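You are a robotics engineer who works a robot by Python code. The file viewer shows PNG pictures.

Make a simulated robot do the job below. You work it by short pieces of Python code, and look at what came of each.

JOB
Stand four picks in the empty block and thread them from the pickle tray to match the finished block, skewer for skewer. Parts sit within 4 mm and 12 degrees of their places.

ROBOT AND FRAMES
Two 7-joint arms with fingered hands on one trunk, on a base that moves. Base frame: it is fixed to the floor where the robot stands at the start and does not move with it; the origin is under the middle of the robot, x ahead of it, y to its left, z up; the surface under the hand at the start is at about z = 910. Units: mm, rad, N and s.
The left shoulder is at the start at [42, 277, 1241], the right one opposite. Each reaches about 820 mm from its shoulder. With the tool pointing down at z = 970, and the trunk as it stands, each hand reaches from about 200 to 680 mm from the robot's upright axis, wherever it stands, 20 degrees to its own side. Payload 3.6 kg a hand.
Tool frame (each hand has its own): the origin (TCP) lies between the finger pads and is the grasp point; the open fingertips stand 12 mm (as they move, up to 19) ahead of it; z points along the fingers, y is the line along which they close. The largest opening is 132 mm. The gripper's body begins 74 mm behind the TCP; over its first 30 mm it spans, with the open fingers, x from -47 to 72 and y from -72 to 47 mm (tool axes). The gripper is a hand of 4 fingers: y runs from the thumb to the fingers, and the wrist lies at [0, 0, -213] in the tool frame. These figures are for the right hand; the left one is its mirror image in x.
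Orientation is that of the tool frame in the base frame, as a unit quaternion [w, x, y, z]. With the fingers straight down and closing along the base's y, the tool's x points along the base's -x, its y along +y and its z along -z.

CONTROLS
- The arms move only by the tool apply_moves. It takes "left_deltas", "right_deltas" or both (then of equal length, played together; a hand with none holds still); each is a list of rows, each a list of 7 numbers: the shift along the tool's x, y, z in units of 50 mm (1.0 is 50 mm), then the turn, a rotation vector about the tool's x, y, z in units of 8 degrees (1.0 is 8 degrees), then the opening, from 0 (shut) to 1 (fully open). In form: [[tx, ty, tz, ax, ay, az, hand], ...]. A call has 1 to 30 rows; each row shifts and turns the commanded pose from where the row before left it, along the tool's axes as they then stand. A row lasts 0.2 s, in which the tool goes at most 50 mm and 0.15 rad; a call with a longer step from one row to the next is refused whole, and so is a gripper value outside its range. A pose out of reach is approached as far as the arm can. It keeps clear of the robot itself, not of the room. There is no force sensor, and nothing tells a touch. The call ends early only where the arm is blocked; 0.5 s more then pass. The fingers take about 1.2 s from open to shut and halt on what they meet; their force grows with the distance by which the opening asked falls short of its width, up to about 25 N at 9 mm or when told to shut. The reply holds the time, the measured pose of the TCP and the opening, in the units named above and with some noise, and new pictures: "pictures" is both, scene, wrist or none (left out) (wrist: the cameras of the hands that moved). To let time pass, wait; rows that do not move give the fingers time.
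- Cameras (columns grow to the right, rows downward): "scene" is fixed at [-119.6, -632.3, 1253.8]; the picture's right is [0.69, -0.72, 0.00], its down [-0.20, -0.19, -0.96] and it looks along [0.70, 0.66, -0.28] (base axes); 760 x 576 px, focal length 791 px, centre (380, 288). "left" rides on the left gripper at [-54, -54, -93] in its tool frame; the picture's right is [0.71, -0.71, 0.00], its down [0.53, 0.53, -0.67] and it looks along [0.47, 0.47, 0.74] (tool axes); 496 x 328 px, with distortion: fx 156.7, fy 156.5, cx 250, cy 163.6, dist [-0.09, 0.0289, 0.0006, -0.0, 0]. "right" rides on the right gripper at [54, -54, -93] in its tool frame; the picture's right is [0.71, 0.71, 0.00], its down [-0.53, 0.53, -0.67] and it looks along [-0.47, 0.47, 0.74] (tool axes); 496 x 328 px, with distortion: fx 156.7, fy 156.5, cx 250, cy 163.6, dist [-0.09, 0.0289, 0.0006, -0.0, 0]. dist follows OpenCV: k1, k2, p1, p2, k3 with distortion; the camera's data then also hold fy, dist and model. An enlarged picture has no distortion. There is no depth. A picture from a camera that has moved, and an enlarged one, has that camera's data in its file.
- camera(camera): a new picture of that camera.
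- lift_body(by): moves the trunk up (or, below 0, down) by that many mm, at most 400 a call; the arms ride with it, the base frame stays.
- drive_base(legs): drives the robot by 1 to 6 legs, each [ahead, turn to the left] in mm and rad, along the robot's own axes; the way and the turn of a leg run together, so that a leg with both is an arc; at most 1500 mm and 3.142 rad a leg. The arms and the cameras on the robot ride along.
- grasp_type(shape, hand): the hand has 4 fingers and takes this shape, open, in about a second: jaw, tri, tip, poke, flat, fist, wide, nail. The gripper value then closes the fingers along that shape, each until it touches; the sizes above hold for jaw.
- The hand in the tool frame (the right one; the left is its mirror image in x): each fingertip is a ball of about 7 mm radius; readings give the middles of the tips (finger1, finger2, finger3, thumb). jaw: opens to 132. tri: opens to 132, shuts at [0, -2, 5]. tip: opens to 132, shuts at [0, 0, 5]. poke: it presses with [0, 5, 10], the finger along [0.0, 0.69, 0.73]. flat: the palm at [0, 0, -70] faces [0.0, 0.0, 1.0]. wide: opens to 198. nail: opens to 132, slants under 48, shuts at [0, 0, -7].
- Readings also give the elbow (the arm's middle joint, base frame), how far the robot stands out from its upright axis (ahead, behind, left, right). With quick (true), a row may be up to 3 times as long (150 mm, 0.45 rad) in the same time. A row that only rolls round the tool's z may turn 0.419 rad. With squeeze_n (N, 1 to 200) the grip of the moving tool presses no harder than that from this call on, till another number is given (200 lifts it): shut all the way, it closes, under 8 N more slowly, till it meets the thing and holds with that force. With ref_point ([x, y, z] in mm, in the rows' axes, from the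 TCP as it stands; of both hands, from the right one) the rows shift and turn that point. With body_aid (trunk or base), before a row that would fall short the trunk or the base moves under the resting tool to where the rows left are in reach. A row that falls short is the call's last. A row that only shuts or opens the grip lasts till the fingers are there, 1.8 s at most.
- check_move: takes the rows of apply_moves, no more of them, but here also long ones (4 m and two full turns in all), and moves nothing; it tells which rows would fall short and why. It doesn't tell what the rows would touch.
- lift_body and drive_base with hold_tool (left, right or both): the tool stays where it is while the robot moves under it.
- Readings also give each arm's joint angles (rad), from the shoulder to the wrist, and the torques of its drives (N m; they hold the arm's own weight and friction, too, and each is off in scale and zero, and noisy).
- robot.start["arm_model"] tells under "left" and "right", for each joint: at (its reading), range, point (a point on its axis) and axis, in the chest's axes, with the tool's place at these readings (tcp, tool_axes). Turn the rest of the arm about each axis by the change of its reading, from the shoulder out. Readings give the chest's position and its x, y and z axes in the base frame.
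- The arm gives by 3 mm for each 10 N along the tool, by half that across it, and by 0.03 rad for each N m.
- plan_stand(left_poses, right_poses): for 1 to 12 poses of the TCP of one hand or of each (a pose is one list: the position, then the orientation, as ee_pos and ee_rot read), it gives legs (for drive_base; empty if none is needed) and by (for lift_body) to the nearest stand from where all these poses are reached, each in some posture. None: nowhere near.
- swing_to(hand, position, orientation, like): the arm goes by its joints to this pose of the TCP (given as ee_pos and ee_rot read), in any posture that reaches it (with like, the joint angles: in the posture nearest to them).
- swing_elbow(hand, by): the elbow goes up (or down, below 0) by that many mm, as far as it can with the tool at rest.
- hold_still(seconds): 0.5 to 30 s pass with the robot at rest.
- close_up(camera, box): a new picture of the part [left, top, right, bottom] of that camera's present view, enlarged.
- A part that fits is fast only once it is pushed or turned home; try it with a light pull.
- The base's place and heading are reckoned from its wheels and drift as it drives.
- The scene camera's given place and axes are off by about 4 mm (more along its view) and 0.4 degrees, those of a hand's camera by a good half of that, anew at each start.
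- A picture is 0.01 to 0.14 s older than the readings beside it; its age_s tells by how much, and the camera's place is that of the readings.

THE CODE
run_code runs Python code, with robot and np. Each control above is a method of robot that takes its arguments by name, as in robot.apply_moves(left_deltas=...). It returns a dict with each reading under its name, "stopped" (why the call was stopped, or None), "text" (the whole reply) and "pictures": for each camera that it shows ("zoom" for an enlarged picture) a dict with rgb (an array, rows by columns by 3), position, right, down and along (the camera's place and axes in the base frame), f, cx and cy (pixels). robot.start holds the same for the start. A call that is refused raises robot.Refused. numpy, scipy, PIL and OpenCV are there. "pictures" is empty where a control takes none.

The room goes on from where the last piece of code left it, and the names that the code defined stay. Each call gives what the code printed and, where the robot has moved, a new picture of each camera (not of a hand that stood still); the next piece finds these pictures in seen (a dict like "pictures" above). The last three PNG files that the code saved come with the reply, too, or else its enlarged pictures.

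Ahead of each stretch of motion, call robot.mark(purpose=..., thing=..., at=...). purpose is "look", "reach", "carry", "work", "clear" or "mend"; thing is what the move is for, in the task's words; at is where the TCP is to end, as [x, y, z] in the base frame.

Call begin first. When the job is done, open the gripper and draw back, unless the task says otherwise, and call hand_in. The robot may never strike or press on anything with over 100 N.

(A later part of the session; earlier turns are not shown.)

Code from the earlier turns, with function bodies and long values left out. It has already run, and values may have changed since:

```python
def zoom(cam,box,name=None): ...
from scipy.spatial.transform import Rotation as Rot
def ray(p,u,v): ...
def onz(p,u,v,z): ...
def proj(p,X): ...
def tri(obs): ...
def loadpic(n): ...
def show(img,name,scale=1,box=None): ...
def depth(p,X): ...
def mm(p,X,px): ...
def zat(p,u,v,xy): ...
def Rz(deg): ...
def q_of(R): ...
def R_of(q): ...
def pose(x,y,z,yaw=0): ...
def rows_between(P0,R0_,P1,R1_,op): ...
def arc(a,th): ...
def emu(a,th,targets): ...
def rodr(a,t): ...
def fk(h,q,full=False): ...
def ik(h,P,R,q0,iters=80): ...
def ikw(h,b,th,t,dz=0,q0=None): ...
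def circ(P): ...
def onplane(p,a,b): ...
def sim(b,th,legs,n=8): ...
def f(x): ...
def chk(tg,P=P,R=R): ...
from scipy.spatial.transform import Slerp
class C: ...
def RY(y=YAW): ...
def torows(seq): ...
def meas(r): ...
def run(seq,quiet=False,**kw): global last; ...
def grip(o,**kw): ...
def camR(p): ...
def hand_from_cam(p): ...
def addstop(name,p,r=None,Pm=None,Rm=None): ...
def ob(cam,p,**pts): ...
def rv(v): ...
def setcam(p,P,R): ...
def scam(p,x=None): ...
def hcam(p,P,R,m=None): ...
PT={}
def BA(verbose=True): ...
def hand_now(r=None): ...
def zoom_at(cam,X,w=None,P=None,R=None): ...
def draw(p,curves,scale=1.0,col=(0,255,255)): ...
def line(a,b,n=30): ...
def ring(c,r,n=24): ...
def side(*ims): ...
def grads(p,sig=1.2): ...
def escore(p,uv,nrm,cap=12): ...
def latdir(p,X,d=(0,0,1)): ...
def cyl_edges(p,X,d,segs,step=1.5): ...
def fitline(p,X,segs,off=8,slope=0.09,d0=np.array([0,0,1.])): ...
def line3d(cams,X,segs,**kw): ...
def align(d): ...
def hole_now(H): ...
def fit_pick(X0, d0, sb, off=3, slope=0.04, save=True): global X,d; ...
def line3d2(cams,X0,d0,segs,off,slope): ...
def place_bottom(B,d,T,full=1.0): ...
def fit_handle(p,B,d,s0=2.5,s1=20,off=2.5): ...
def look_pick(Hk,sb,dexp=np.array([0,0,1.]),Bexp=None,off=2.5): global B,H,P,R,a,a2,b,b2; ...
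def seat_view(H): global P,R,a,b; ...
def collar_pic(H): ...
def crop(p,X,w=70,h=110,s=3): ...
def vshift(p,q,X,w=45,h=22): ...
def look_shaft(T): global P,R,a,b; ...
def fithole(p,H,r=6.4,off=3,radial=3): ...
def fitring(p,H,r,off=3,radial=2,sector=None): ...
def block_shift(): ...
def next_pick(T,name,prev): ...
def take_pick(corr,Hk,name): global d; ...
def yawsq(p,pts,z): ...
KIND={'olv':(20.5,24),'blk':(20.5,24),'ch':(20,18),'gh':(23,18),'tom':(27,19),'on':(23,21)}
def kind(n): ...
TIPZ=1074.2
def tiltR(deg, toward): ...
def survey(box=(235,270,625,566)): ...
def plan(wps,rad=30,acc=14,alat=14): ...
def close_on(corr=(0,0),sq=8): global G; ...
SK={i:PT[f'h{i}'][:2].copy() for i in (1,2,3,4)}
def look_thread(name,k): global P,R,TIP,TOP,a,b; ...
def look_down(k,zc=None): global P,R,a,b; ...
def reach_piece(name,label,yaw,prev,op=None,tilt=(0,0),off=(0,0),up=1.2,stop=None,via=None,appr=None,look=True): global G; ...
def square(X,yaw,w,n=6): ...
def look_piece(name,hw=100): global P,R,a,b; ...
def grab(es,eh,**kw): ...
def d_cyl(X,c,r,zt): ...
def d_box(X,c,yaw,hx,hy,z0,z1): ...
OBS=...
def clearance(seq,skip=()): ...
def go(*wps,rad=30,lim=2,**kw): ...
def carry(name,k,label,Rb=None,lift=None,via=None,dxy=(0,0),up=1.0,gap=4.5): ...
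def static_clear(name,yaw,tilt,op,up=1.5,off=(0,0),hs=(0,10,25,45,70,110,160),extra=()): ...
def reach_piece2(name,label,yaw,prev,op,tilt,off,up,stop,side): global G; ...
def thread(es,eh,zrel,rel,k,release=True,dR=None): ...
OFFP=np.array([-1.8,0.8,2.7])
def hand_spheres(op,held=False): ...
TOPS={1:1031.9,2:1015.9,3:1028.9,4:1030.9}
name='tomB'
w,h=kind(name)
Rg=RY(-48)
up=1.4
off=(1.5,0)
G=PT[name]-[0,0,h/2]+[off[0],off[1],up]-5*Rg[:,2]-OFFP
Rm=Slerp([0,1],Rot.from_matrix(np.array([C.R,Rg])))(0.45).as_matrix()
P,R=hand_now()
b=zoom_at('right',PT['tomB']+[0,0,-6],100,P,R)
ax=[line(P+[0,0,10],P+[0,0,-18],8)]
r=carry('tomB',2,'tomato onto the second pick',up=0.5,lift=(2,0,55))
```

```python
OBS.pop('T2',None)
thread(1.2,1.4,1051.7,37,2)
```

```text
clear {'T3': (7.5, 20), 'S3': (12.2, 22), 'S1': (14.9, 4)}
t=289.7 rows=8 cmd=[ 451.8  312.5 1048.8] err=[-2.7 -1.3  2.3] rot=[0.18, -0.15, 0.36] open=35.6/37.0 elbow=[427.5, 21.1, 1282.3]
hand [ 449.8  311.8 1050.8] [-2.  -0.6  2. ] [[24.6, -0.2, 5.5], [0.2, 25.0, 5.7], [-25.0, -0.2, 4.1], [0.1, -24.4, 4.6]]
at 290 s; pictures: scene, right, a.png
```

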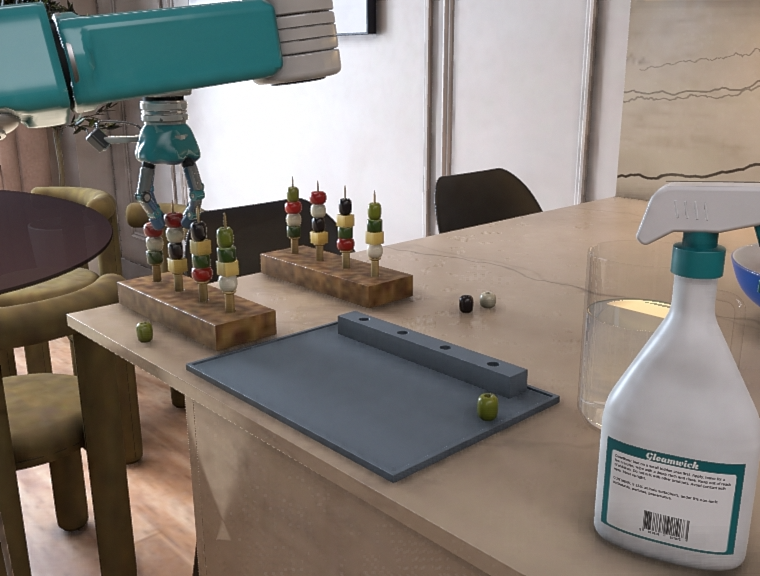

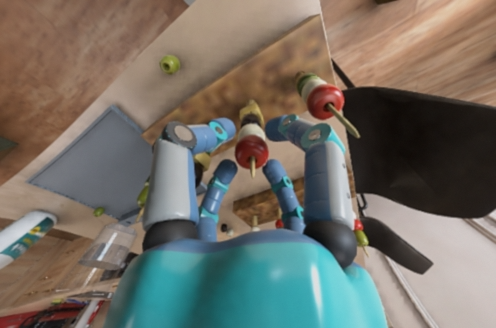

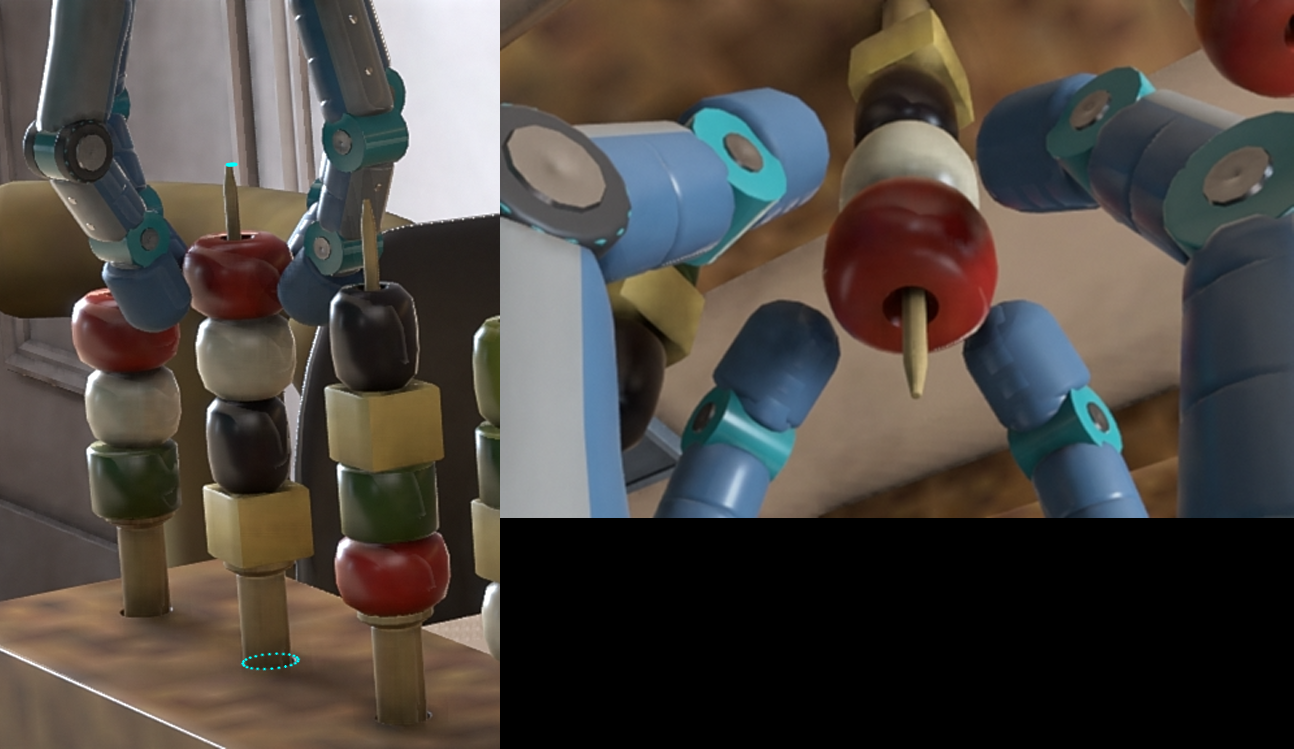

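```python
TOPS[2]=1055.9
r=reach_piece('olvB','green olive',-52,'second skewer',op=35,up=1.2)
OBS['T2']=(lambda k:(lambda X:d_cyl(X,SK[k],13.5,TOPS[k])))(2)
```

```text
clear {'T3': (8.1, 20), 'S3': (13.2, 22), 'olvB': (14.1, 0), 'S1': (15.8, 4), 'S4': (18.5, 0)}
t=294.1 rows=20 cmd=[ 471.8 -207.3  957.5] err=[-3.1  0.4  2.2] rot=[-0.05, -0.1, -0.21] open=34.8/35.0 elbow=[219.3, -189.3, 1325.7]
hand [ 470.  -207.8  960.1] [-1.8 -0.5  2.6] [[24.6, -0.2, 5.5], [0.0, 23.8, 5.1], [-25.0, -0.2, 4.1], [0.5, -23.9, 5.6]]
px/mm scene 6.1 hand 8.9 n_s [0.58, -0.81] n_h [0.11, 0.99] cross-ring [-0.  -1.3  0. ]
at 294 s; pictures: scene, right, a.png
```

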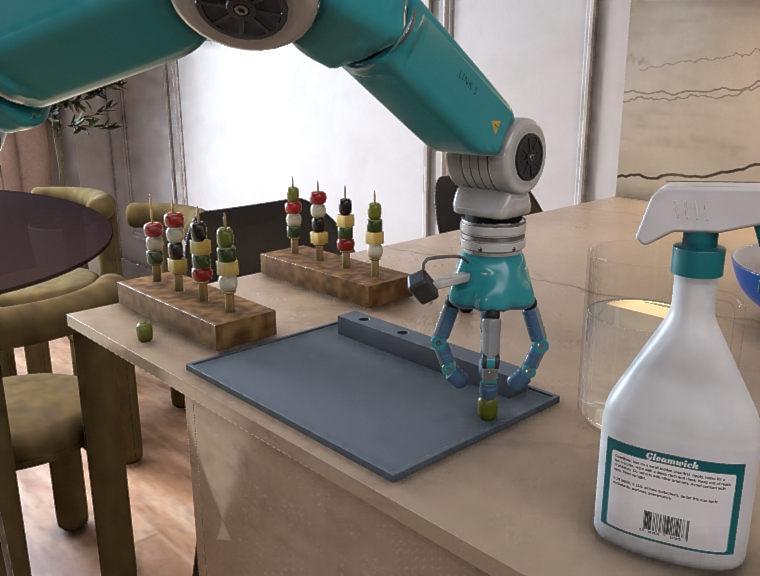

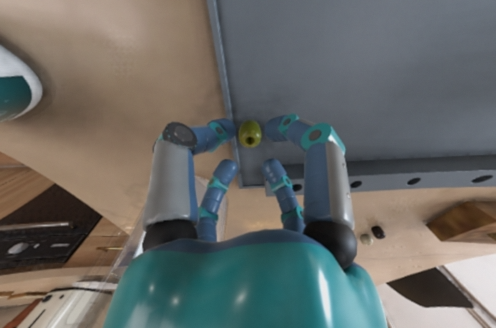

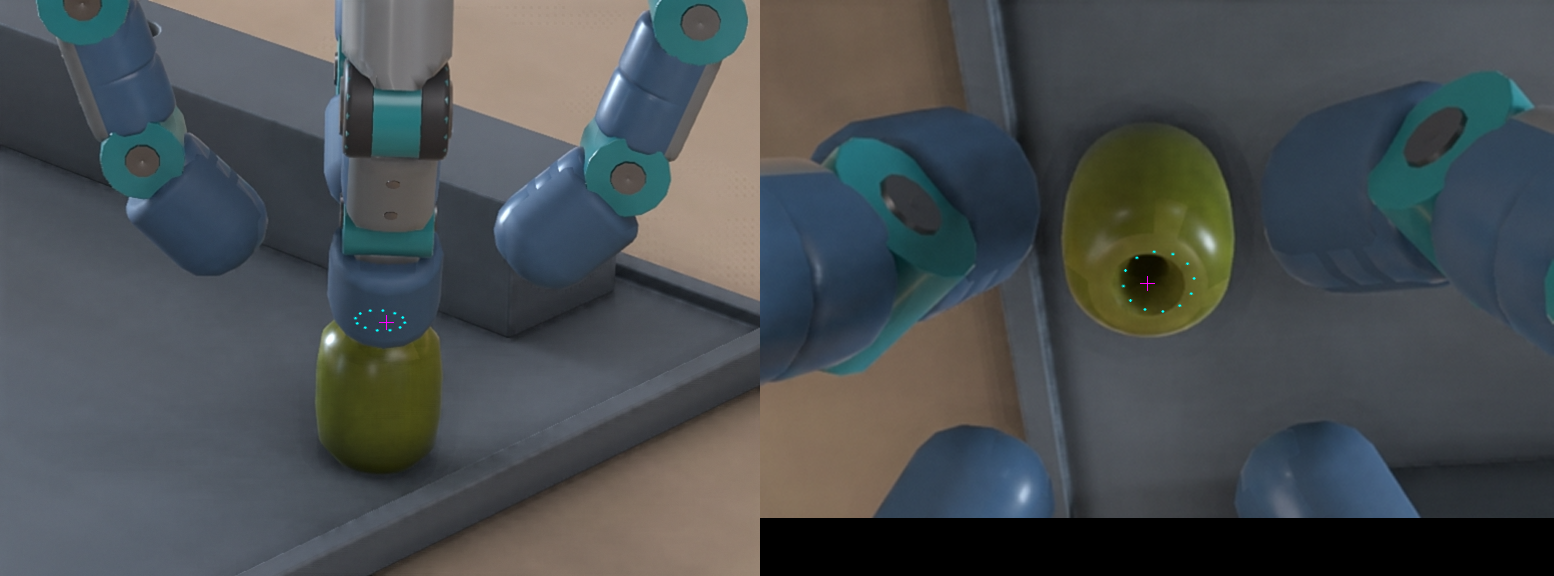

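```python
G=G+[0,0,0.8]
r=close_on((0.0,0.6),sq=8)
P,R=hand_now();print(P,P-C.P)
a=zoom_at('scene',PT['olvB']);b=zoom_at('right',PT['olvB']+[0,0,-6],100,P,R)
ax=[line(P+[0,0,10],P+[0,0,-18],8)]
show(side(draw(a,ax),draw(b,ax,1.6)),'a.png')
```

```text
t=296.5 rows=5 cmd=[ 471.8 -206.7  931.3] err=[-2.7  0.2  2.6] rot=[-0.1, -0.21, -0.21] open=14.0/0.0 elbow=[229.7, -186.2, 1311.0]
[[12.9, -0.2, 5.6], [0.4, 14.9, 6.6], [-16.1, 0.0, 4.6], [0.4, -13.8, 4.9]] 14.0
[ 469.3 -206.3  933.5] [-2.5  0.4  2.2]
at 296 s; pictures: scene, right, a.png
```

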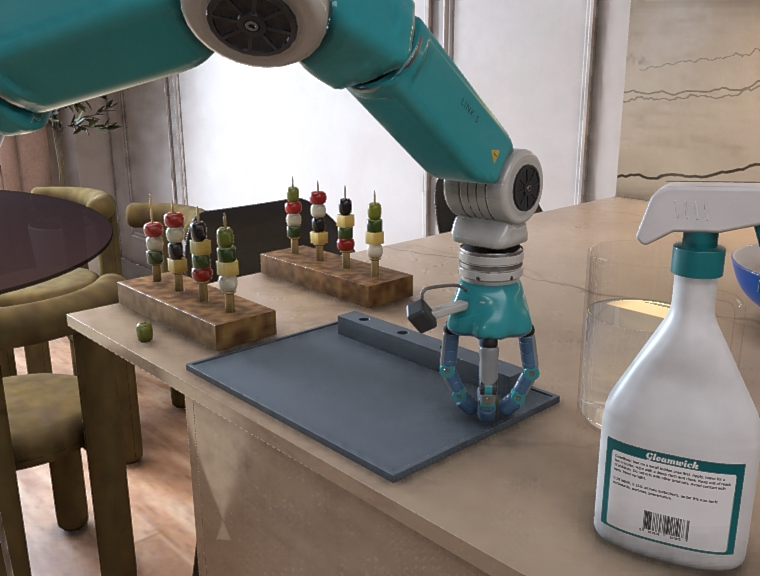

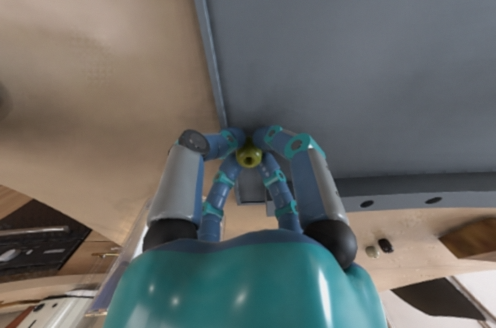

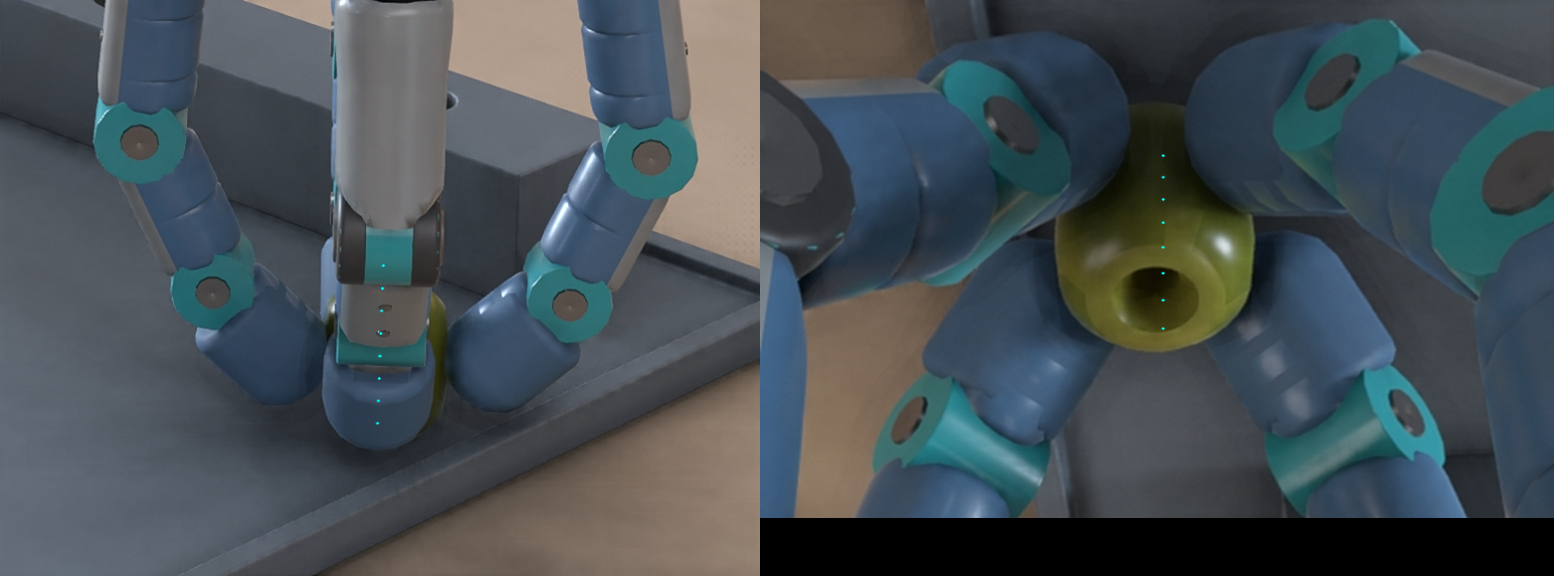

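```python
r=carry('olvB',1,'green olive onto the far pick',up=1.6,lift=(0,0,50))
look_thread('olvB',1)
```

```text
clear {'S1': (14.7, 44), 'S2': (14.7, 44), 'S3': (15.6, 44), 'S4': (17.9, 44), 'rack': (19.9, 12)}
t=301.0 rows=20 cmd=[ 457.   378.7 1094.3] err=[-3.  -0.6  2.3] rot=[-0.07, -0.09, -0.14] open=12.3/0.0 elbow=[435.5, 87.7, 1303.0]
hand [ 455.   377.8 1097.3] [-2.  -0.9  3. ] [[13.9, -0.5, 5.0], [0.3, 13.9, 5.9], [-14.8, 0.5, 5.8], [-0.3, -13.2, 5.8]]
tip [ 455.8  378.6 1074.2] lean [-0.2, -0.0] [np.float64(0.49), np.float64(0.39)] tip-hand [  0.8   0.8 -23.1]
px/mm scene 12.8 hand 12.4 n_s [0.87, -0.49] n_h [0.54, 0.84]
at 301 s; pictures: scene, right, a.png
```

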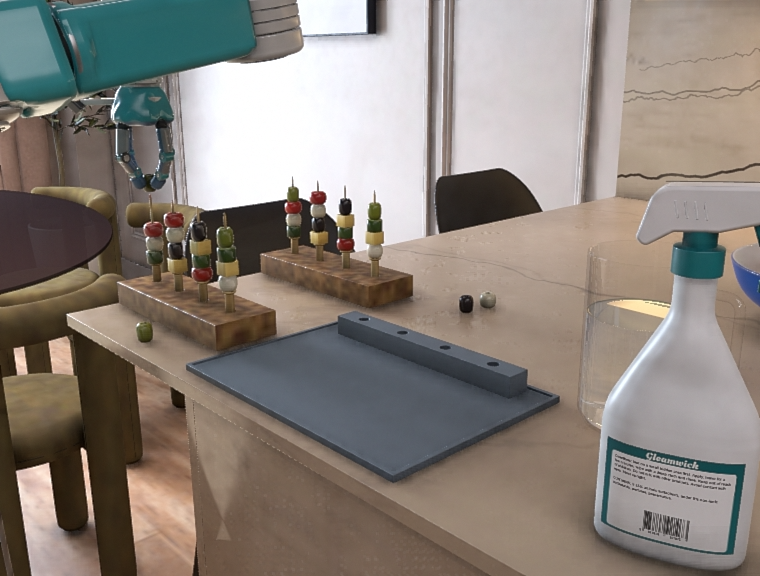

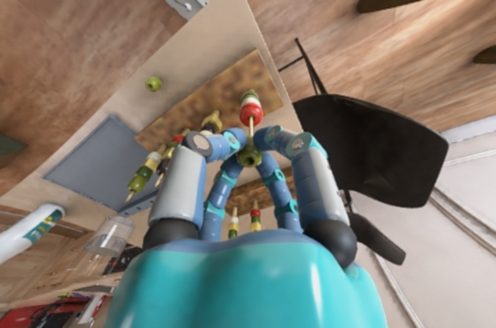

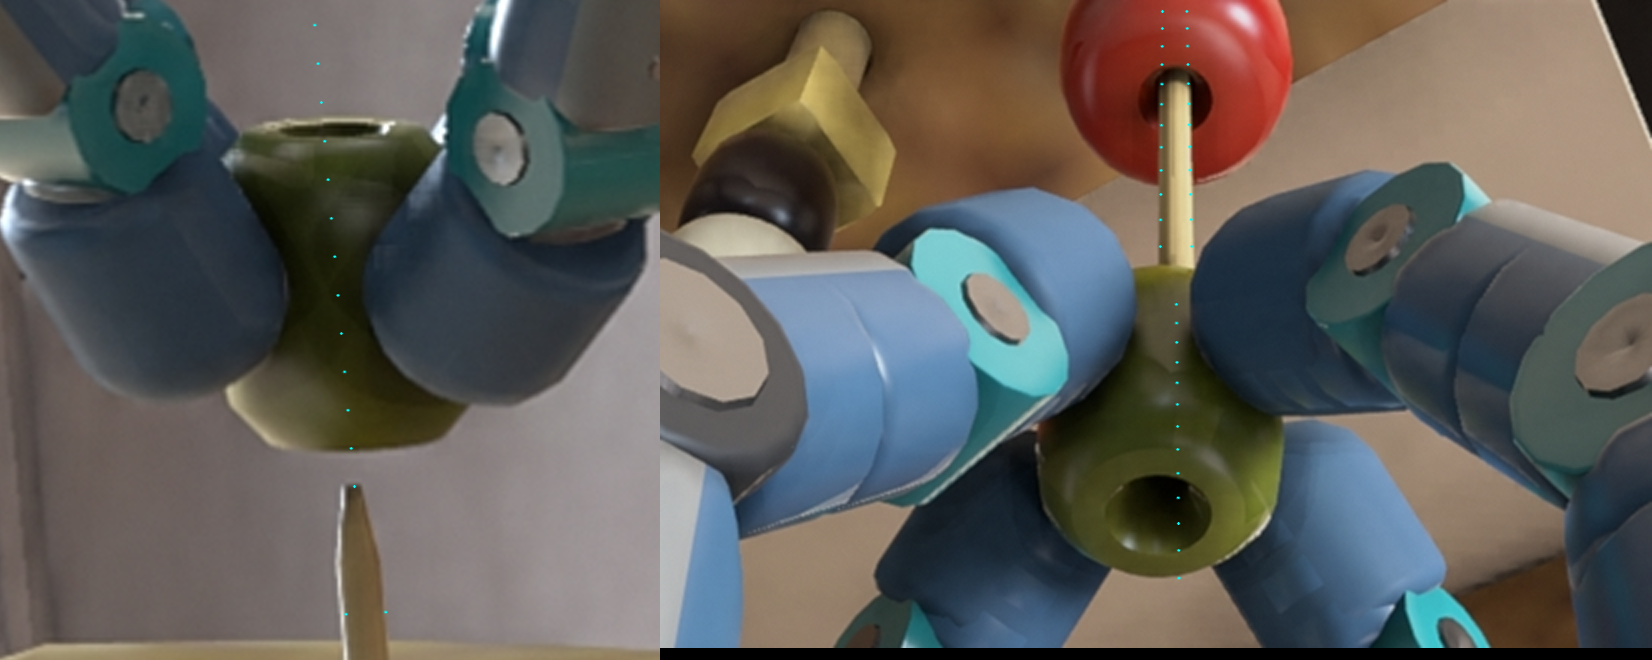

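```python
OBS.pop('T1',None)
thread(0.2,-1.3,1051.8,31,1)
```

```text
clear {'T2': (11.6, 20), 'S2': (15.5, 22)}
t=303.5 rows=8 cmd=[ 457.5  379.9 1048.9] err=[-2.3 -0.6  0.6] rot=[-0.07, -0.09, -0.14] open=29.3/31.0 elbow=[437.7, 91.7, 1276.1]
hand [ 456.   379.5 1048.9] [-1.5 -0.4  0. ] [[21.7, 0.4, 5.1], [-0.3, 22.6, 3.9], [-22.7, 0.0, 5.4], [-0.3, -22.2, 6.3]]
at 304 s; pictures: scene, right, a.png
```

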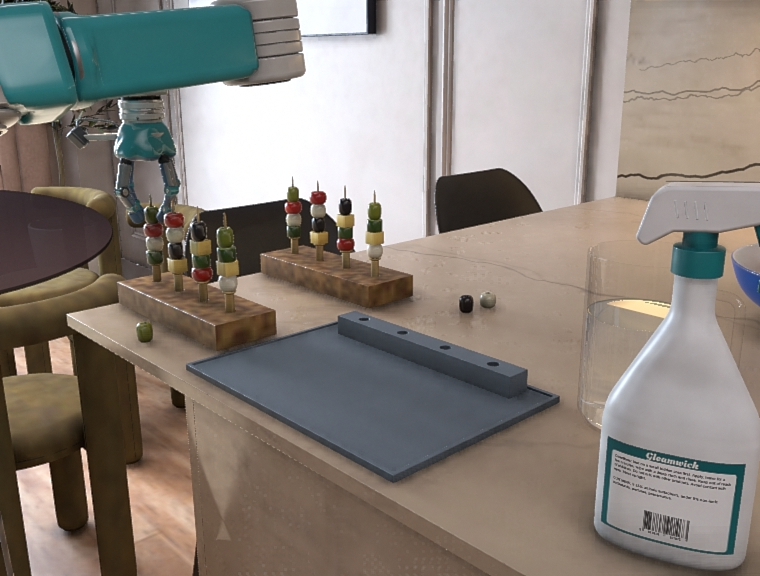

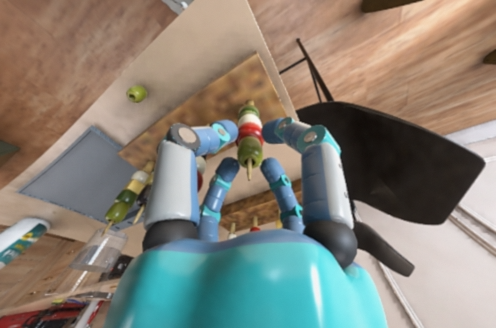

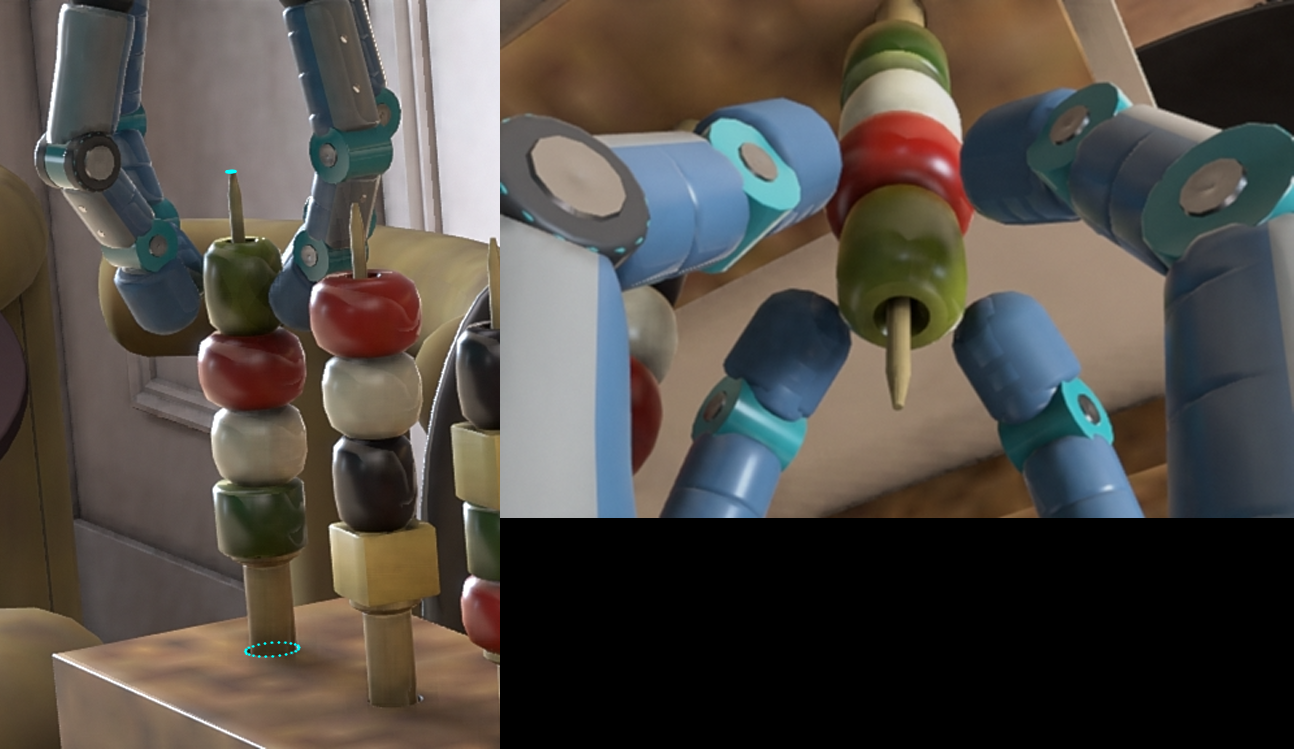

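```python
p1=zoom('scene',[105,185,290,325]);p2=zoom('scene',[250,165,420,294])
show(side(draw(scam(p1),[],1.15),draw(scam(p2),[],1.15)),'a.png')
block_shift()
```

```text
h3 [0.16, -0.0, 0.62]
h4 [0.08, -0.08, 0.66]
near corner [0.0, -0.0, 0.99]
far-left corner [0.0, -0.0, 1.0]
right corner [0.0, -0.0, 1.0]
at 304 s; pictures: a.png
```

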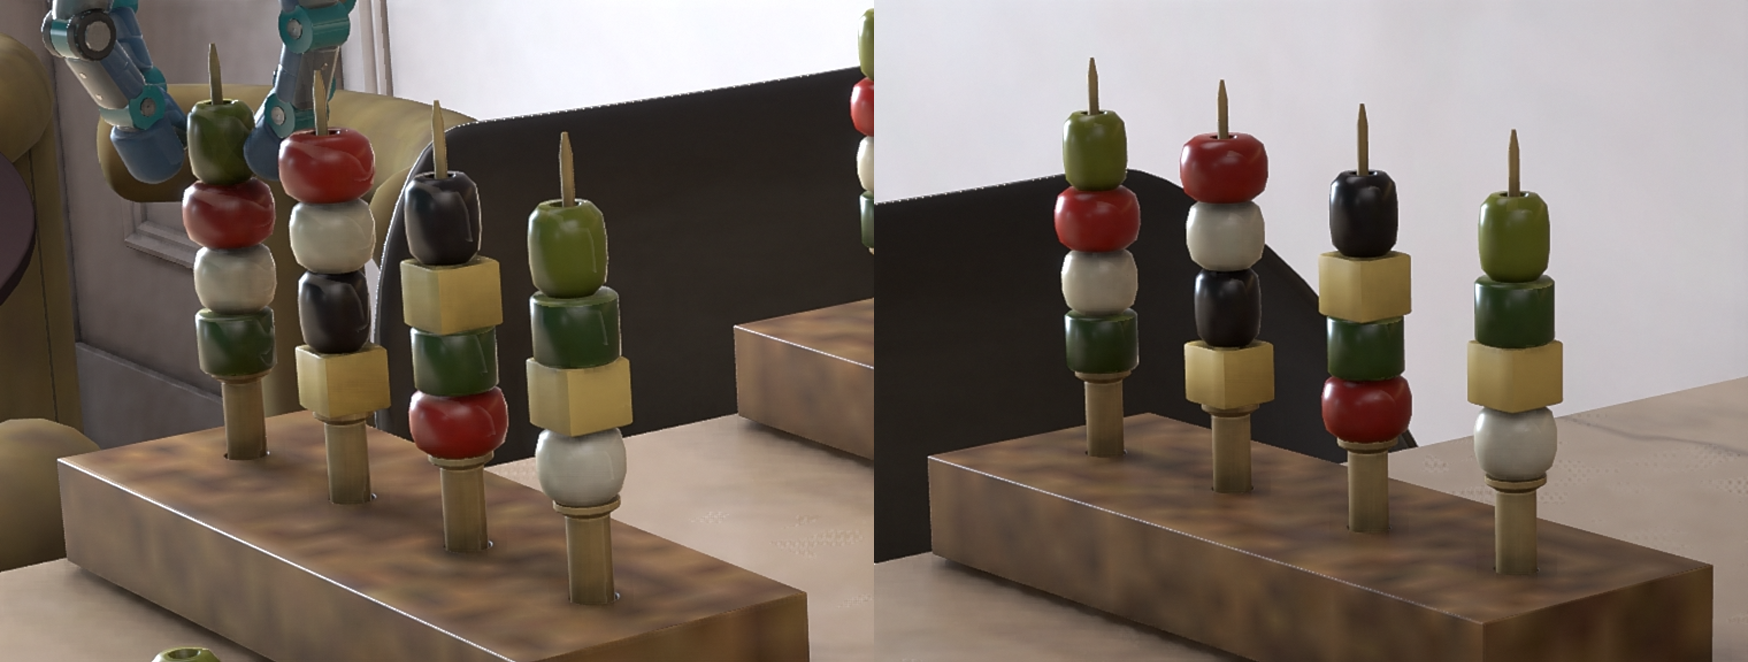

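```python
STK={1:['gh','on','tom','olv'],2:['ch','blk','on','tom'],3:['tom','gh','ch','blk'],4:['on','ch','gh','olv']}
def outl(p,k):
    z=973.9;cv=[]
    for t in STK[k]:
        w,h=KIND[t];c=np.array([*SK[k],z+h/2])
        if t=='ch':
            for i in range(4):
                e=c+Rz(-3.4+90*i)@[10,10,0]
                if i!=0: cv.append(line(e-[0,0,8],e+[0,0,8],6))
        else:
            n=latdir(p,c)
            for s in(-1,1): cv.append(line(c+s*n*w/2-[0,0,4],c+s*n*w/2+[0,0,4],4))
        z+=h
    cv.append(ring([*SK[k],TIPZ],1));cv.append(ring([*SK[k],z],4,10))
    return cv
ims=[]
for k in (1,2,3,4):
    p=zoom_at('scene',[*SK[k],1024],126);u,v=proj(p,[*SK[k],1024])
    ims.append(draw(p,outl(p,k),1.7)[:,int(u*1.7)-200:int(u*1.7)+200])
show(side(*ims),'a.png')
P,R=hand_now()
p=hcam(zoom('right',[80,130,230,250]),P,R)
show(draw(p,sum([outl(p,k) for k in (2,3,4)],[]),2.5),'b.png')
```

```text
at 304 s; pictures: a.png, b.png
```

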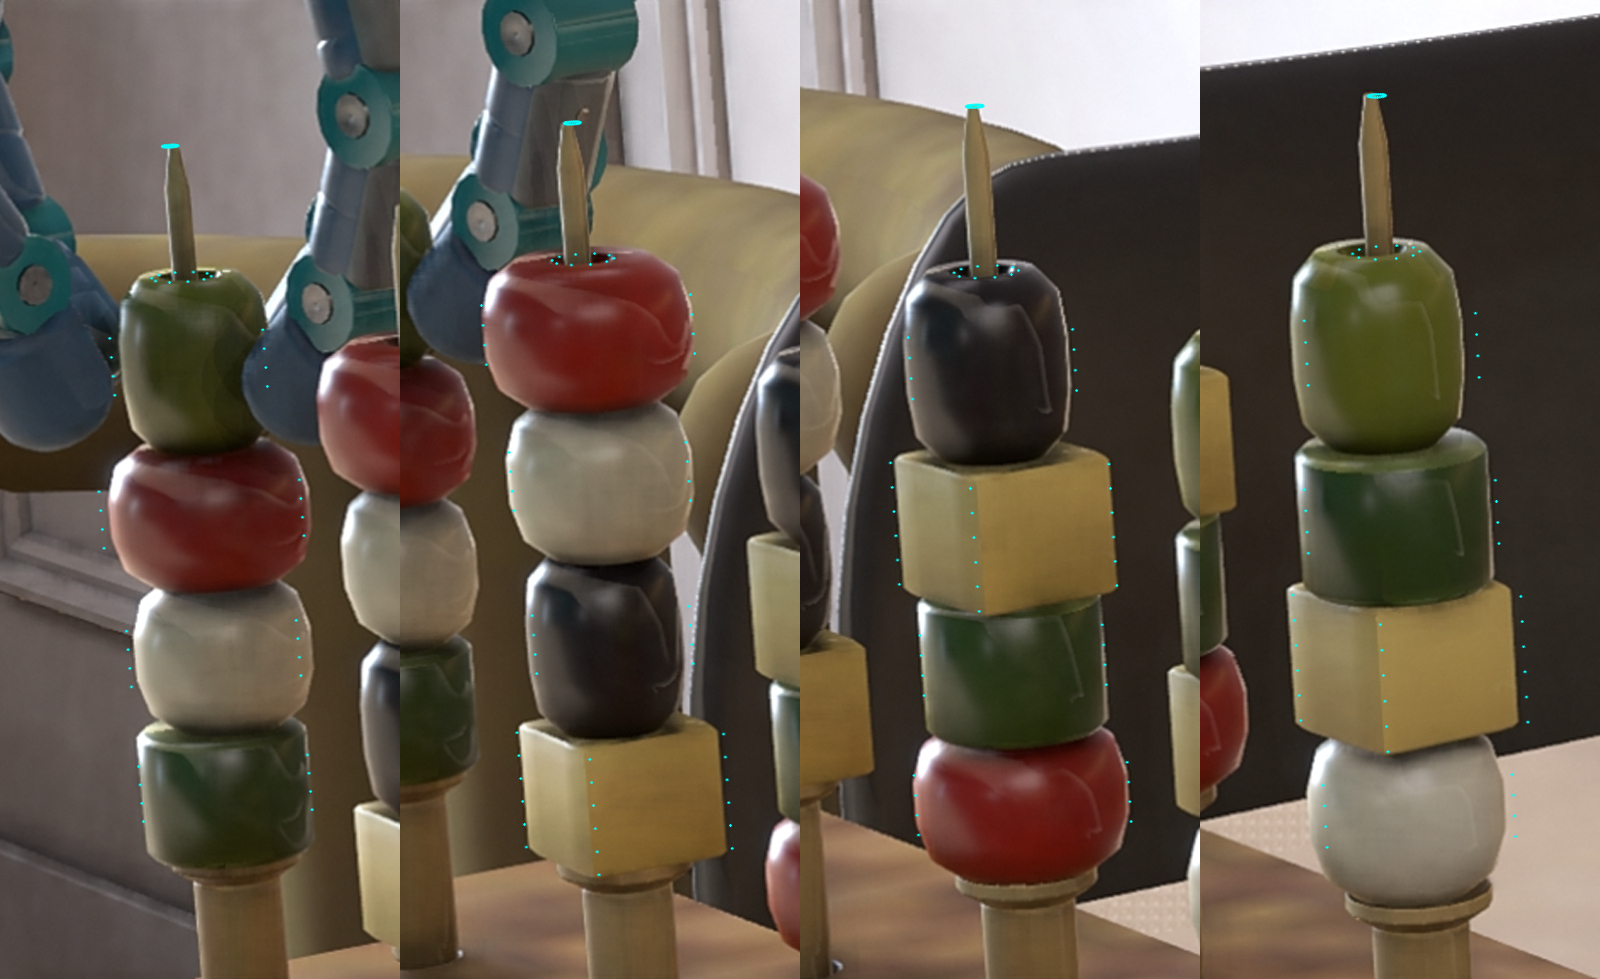

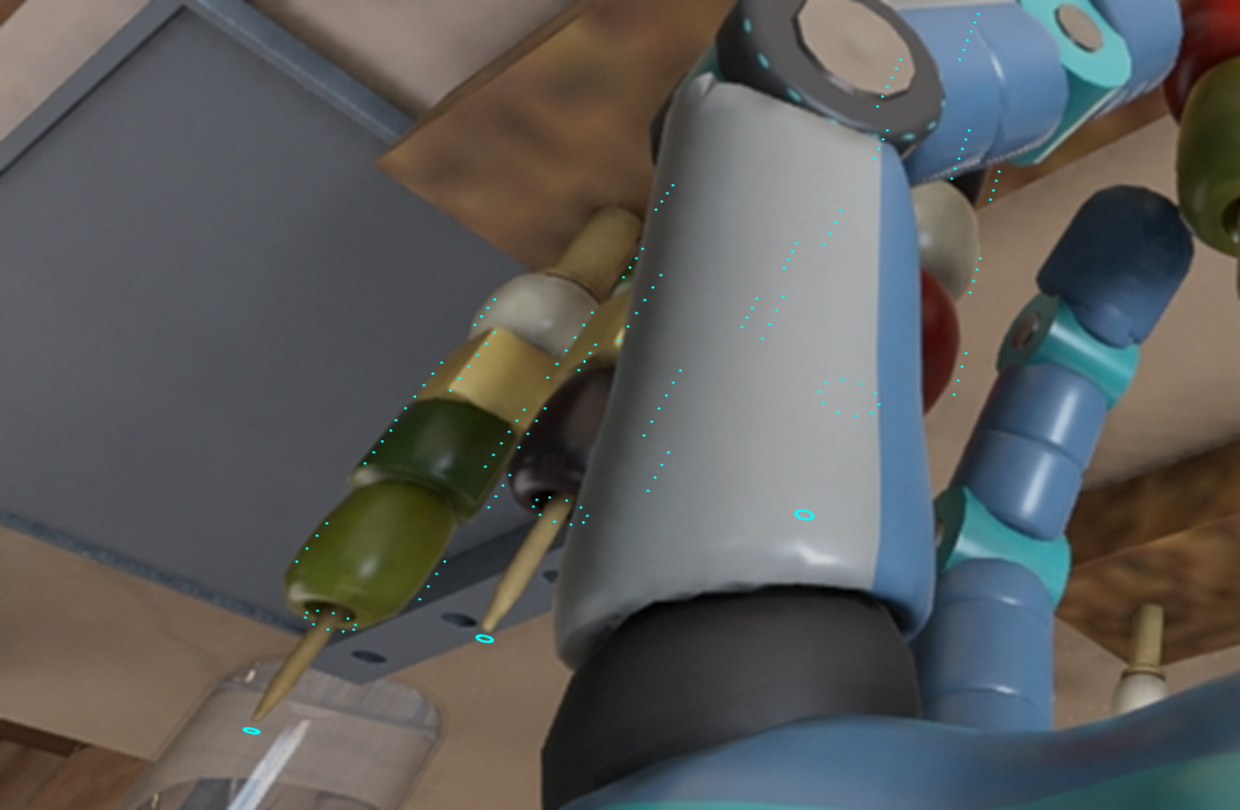

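```python
end=np.array([372,262,1160.])
wps=[(np.array([C.P[0],C.P[1],1125.]),None,C.op,34),(end,RY(-60),132,40)]
seq=plan(wps,22)
print(robot.check_move(right_deltas=torows(seq))['text'][:400])
c=clearance(seq);print(c)
robot.mark(purpose='clear',thing='finished skewers',at=end.tolist())
r=go(*wps,rad=22)
p1=zoom('scene',[105,185,290,325]);p2=zoom('scene',[250,165,420,294])
show(side(draw(scam(p1),[],1.15),draw(scam(p2),[],1.15)),'a.png')
block_shift()
now=robot.camera(camera='scene')['pictures']['scene']['rgb']
show(side(robot.start['pictures']['scene']['rgb'],now),'b.png')
```

```text
every row is in reach
right fingertips at the last pose, as now bent (base frame): [[358.0, 281.0, 1157.0], [388.0, 273.0, 1157.0], [380.0, 243.0, 1156.0], [350.0, 251.0, 1156.0]]
{'T2': (11.7, 20), 'S2': (16.3, 22)}
clear {'T2': (11.7, 20), 'S2': (16.3, 22)}
t=306.0 rows=10 cmd=[ 372.  262. 1160.] err=[-3.5  1.5  1.8] rot=[0.0, 0.0, -0.0] open=117.3/132.0 elbow=[396.8, -22.8, 1343.0]
h3 [0.16, -0.0, 0.63]
h4 [0.08, -0.08, 0.67]
near corner [0.0, -0.0, 1.0]
far-left corner [0.0, -0.0, 1.0]
right corner [0.0, -0.0, 1.0]
at 306 s; pictures: scene, right, a.png, b.png
```

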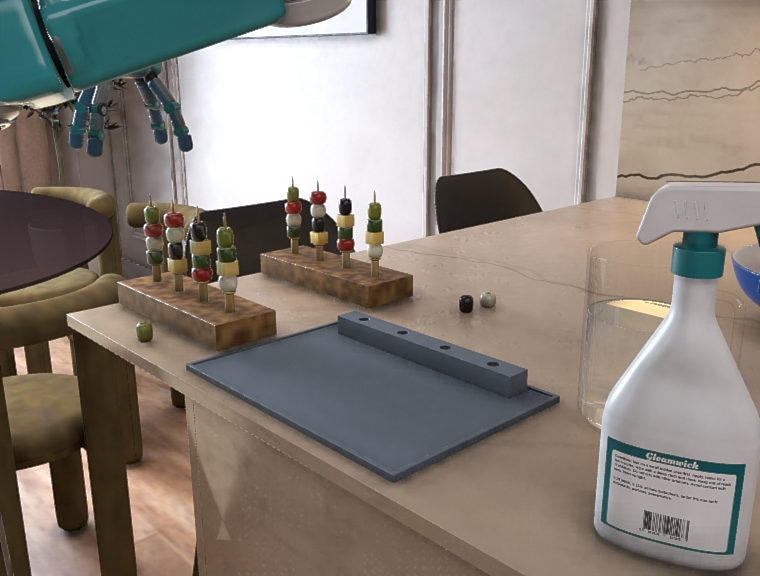

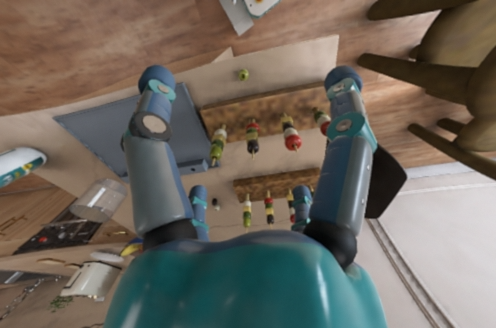

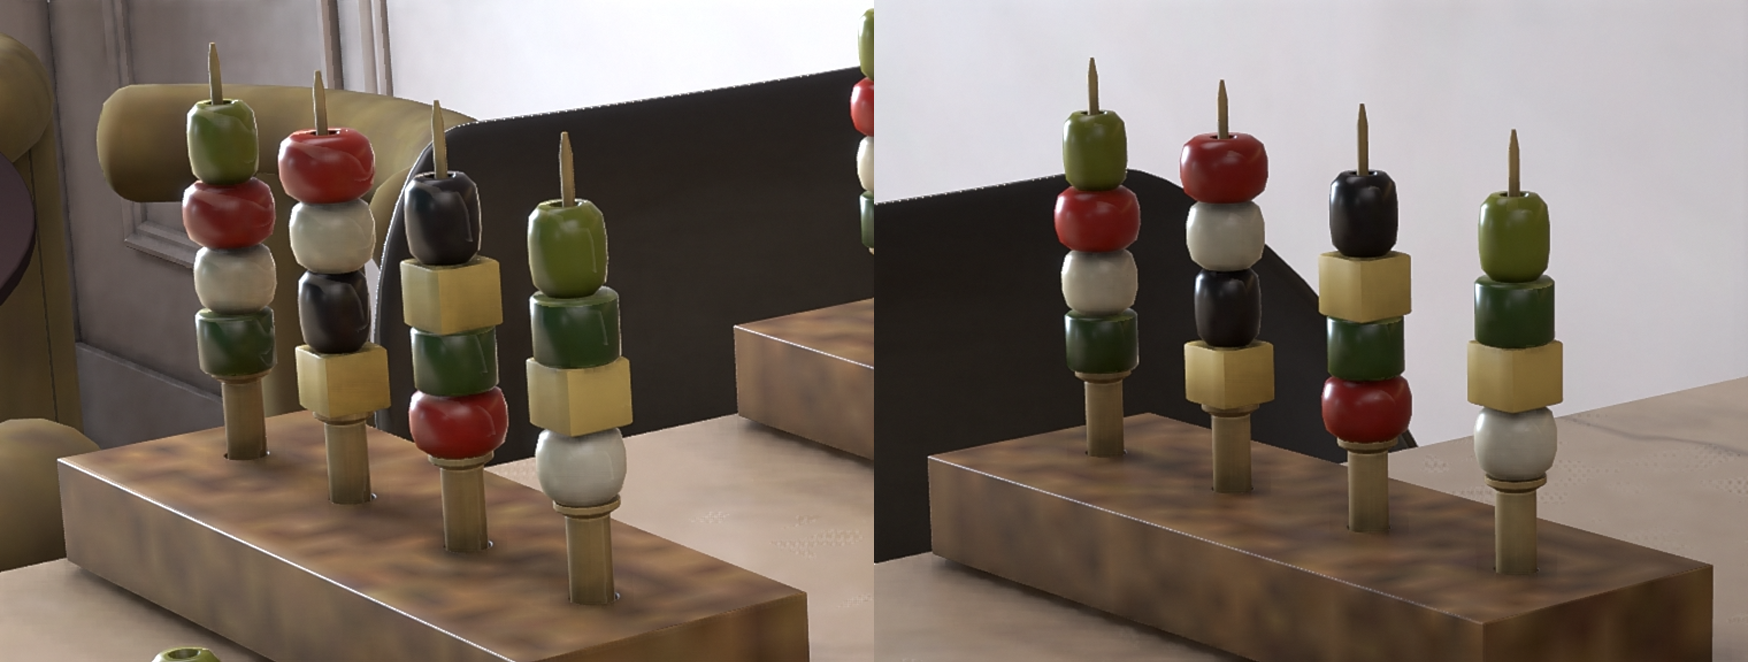

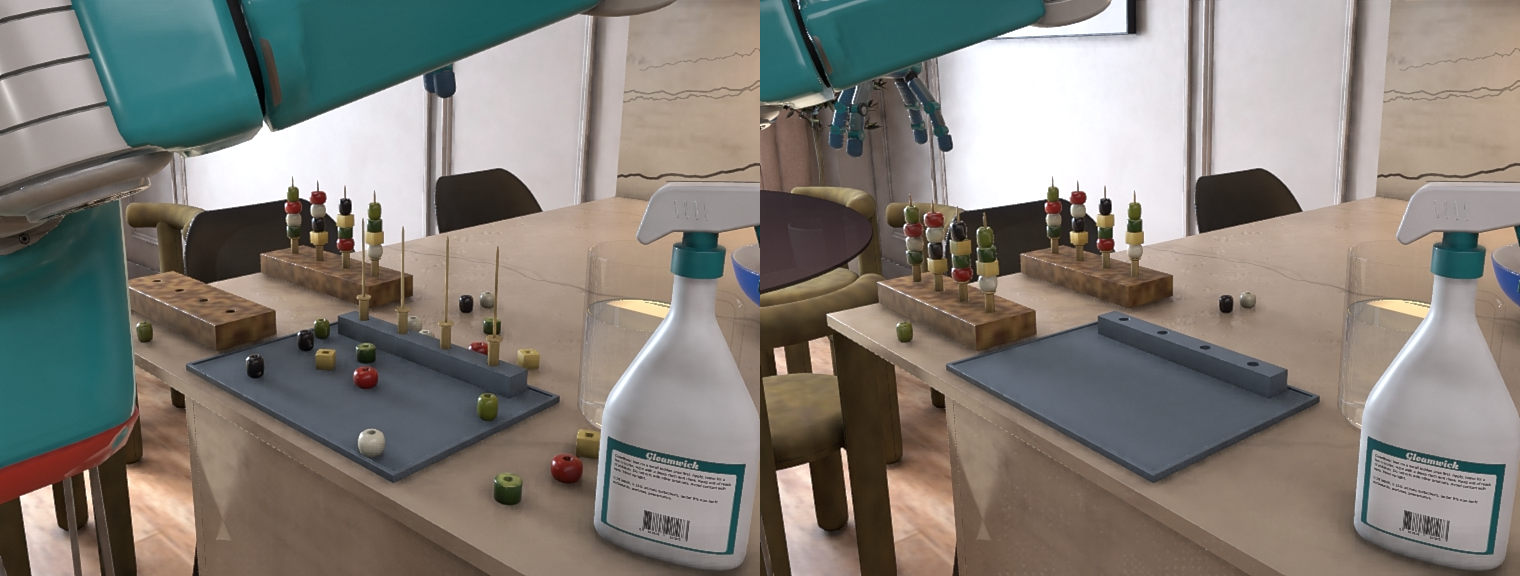

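```python
P,R=hand_now()
p=hcam(zoom('right',[200,85,345,181]),P,R)
def outl2(p,k):
    z=973.9;cv=[]
    for t in STK[k]:
        w,h=KIND[t];c=np.array([*SK[k],z+h/2])
        if t!='ch':
            n=latdir(p,c)
            for s in(-1,1): cv.append(line(c+s*n*w/2-[0,0,4],c+s*n*w/2+[0,0,4],4))
        z+=h
    return cv+[ring([*SK[k],TIPZ],1),ring([*SK[k],z],4,10),ring([*SK[k],946.1],6.9)]
show(draw(p,sum([outl2(p,k) for k in (1,2,3,4)],[]),3.2),'a.png')
print(3.2*p['f']/depth(p,[*SK[3],1030]))
```

```text
5.959877495900024
at 306 s; pictures: a.png
```

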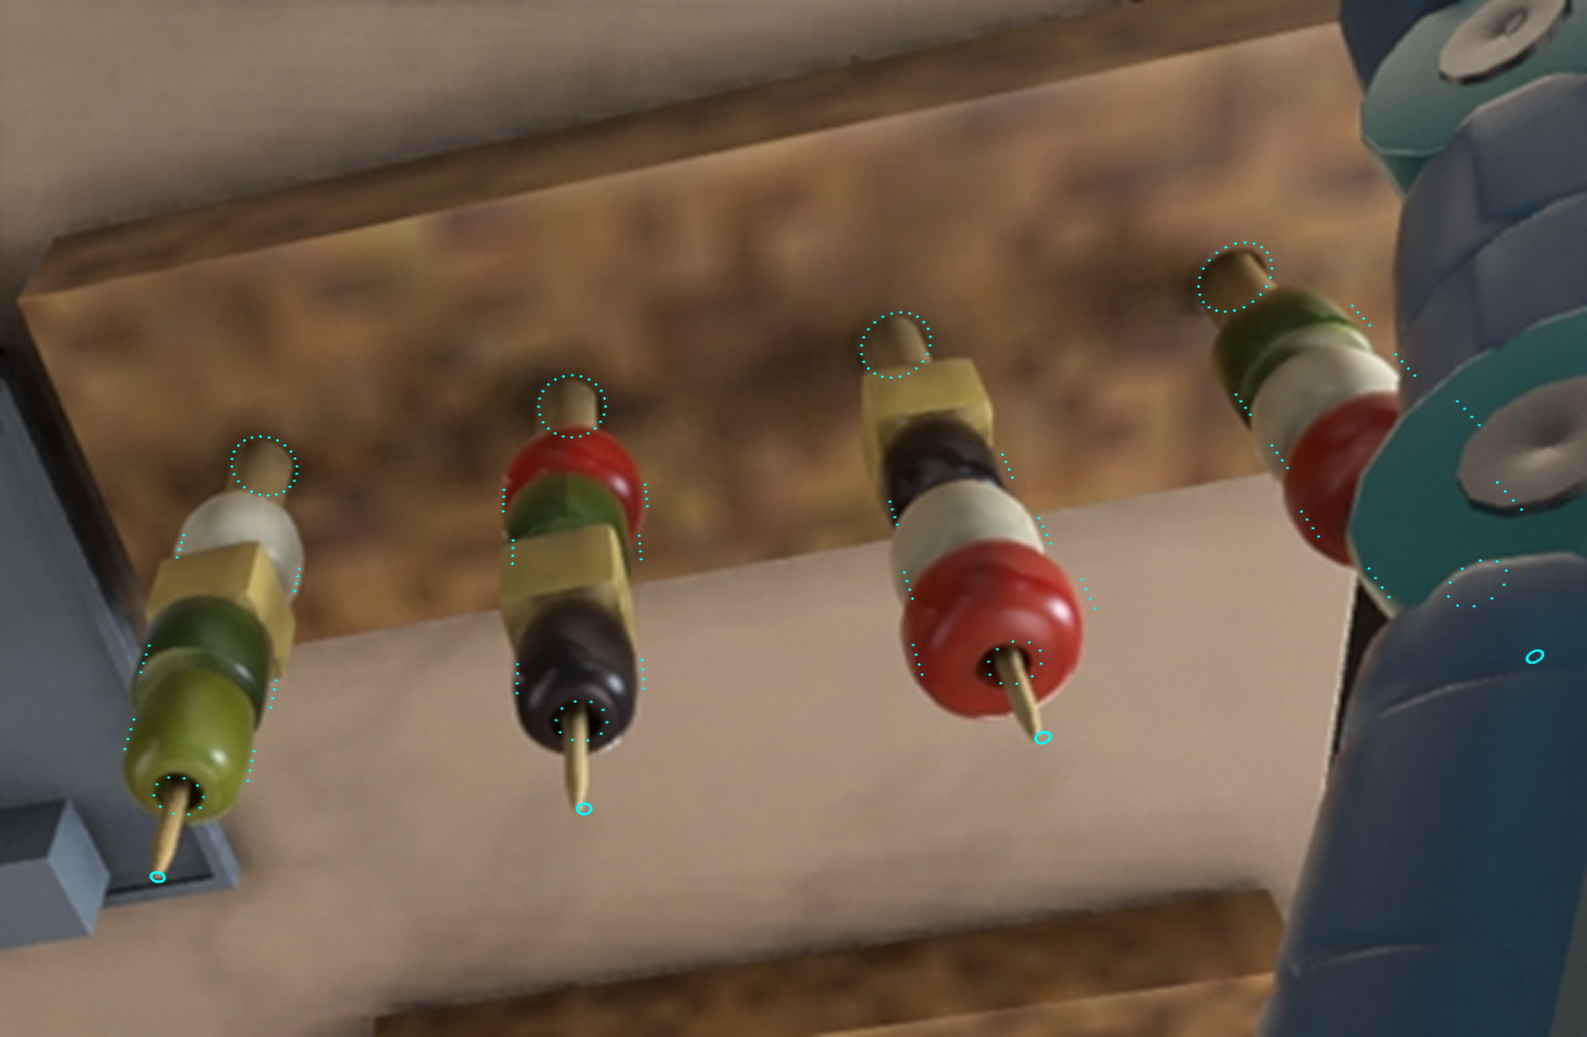

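Request:
hand_in()

```text
Handed in.
```

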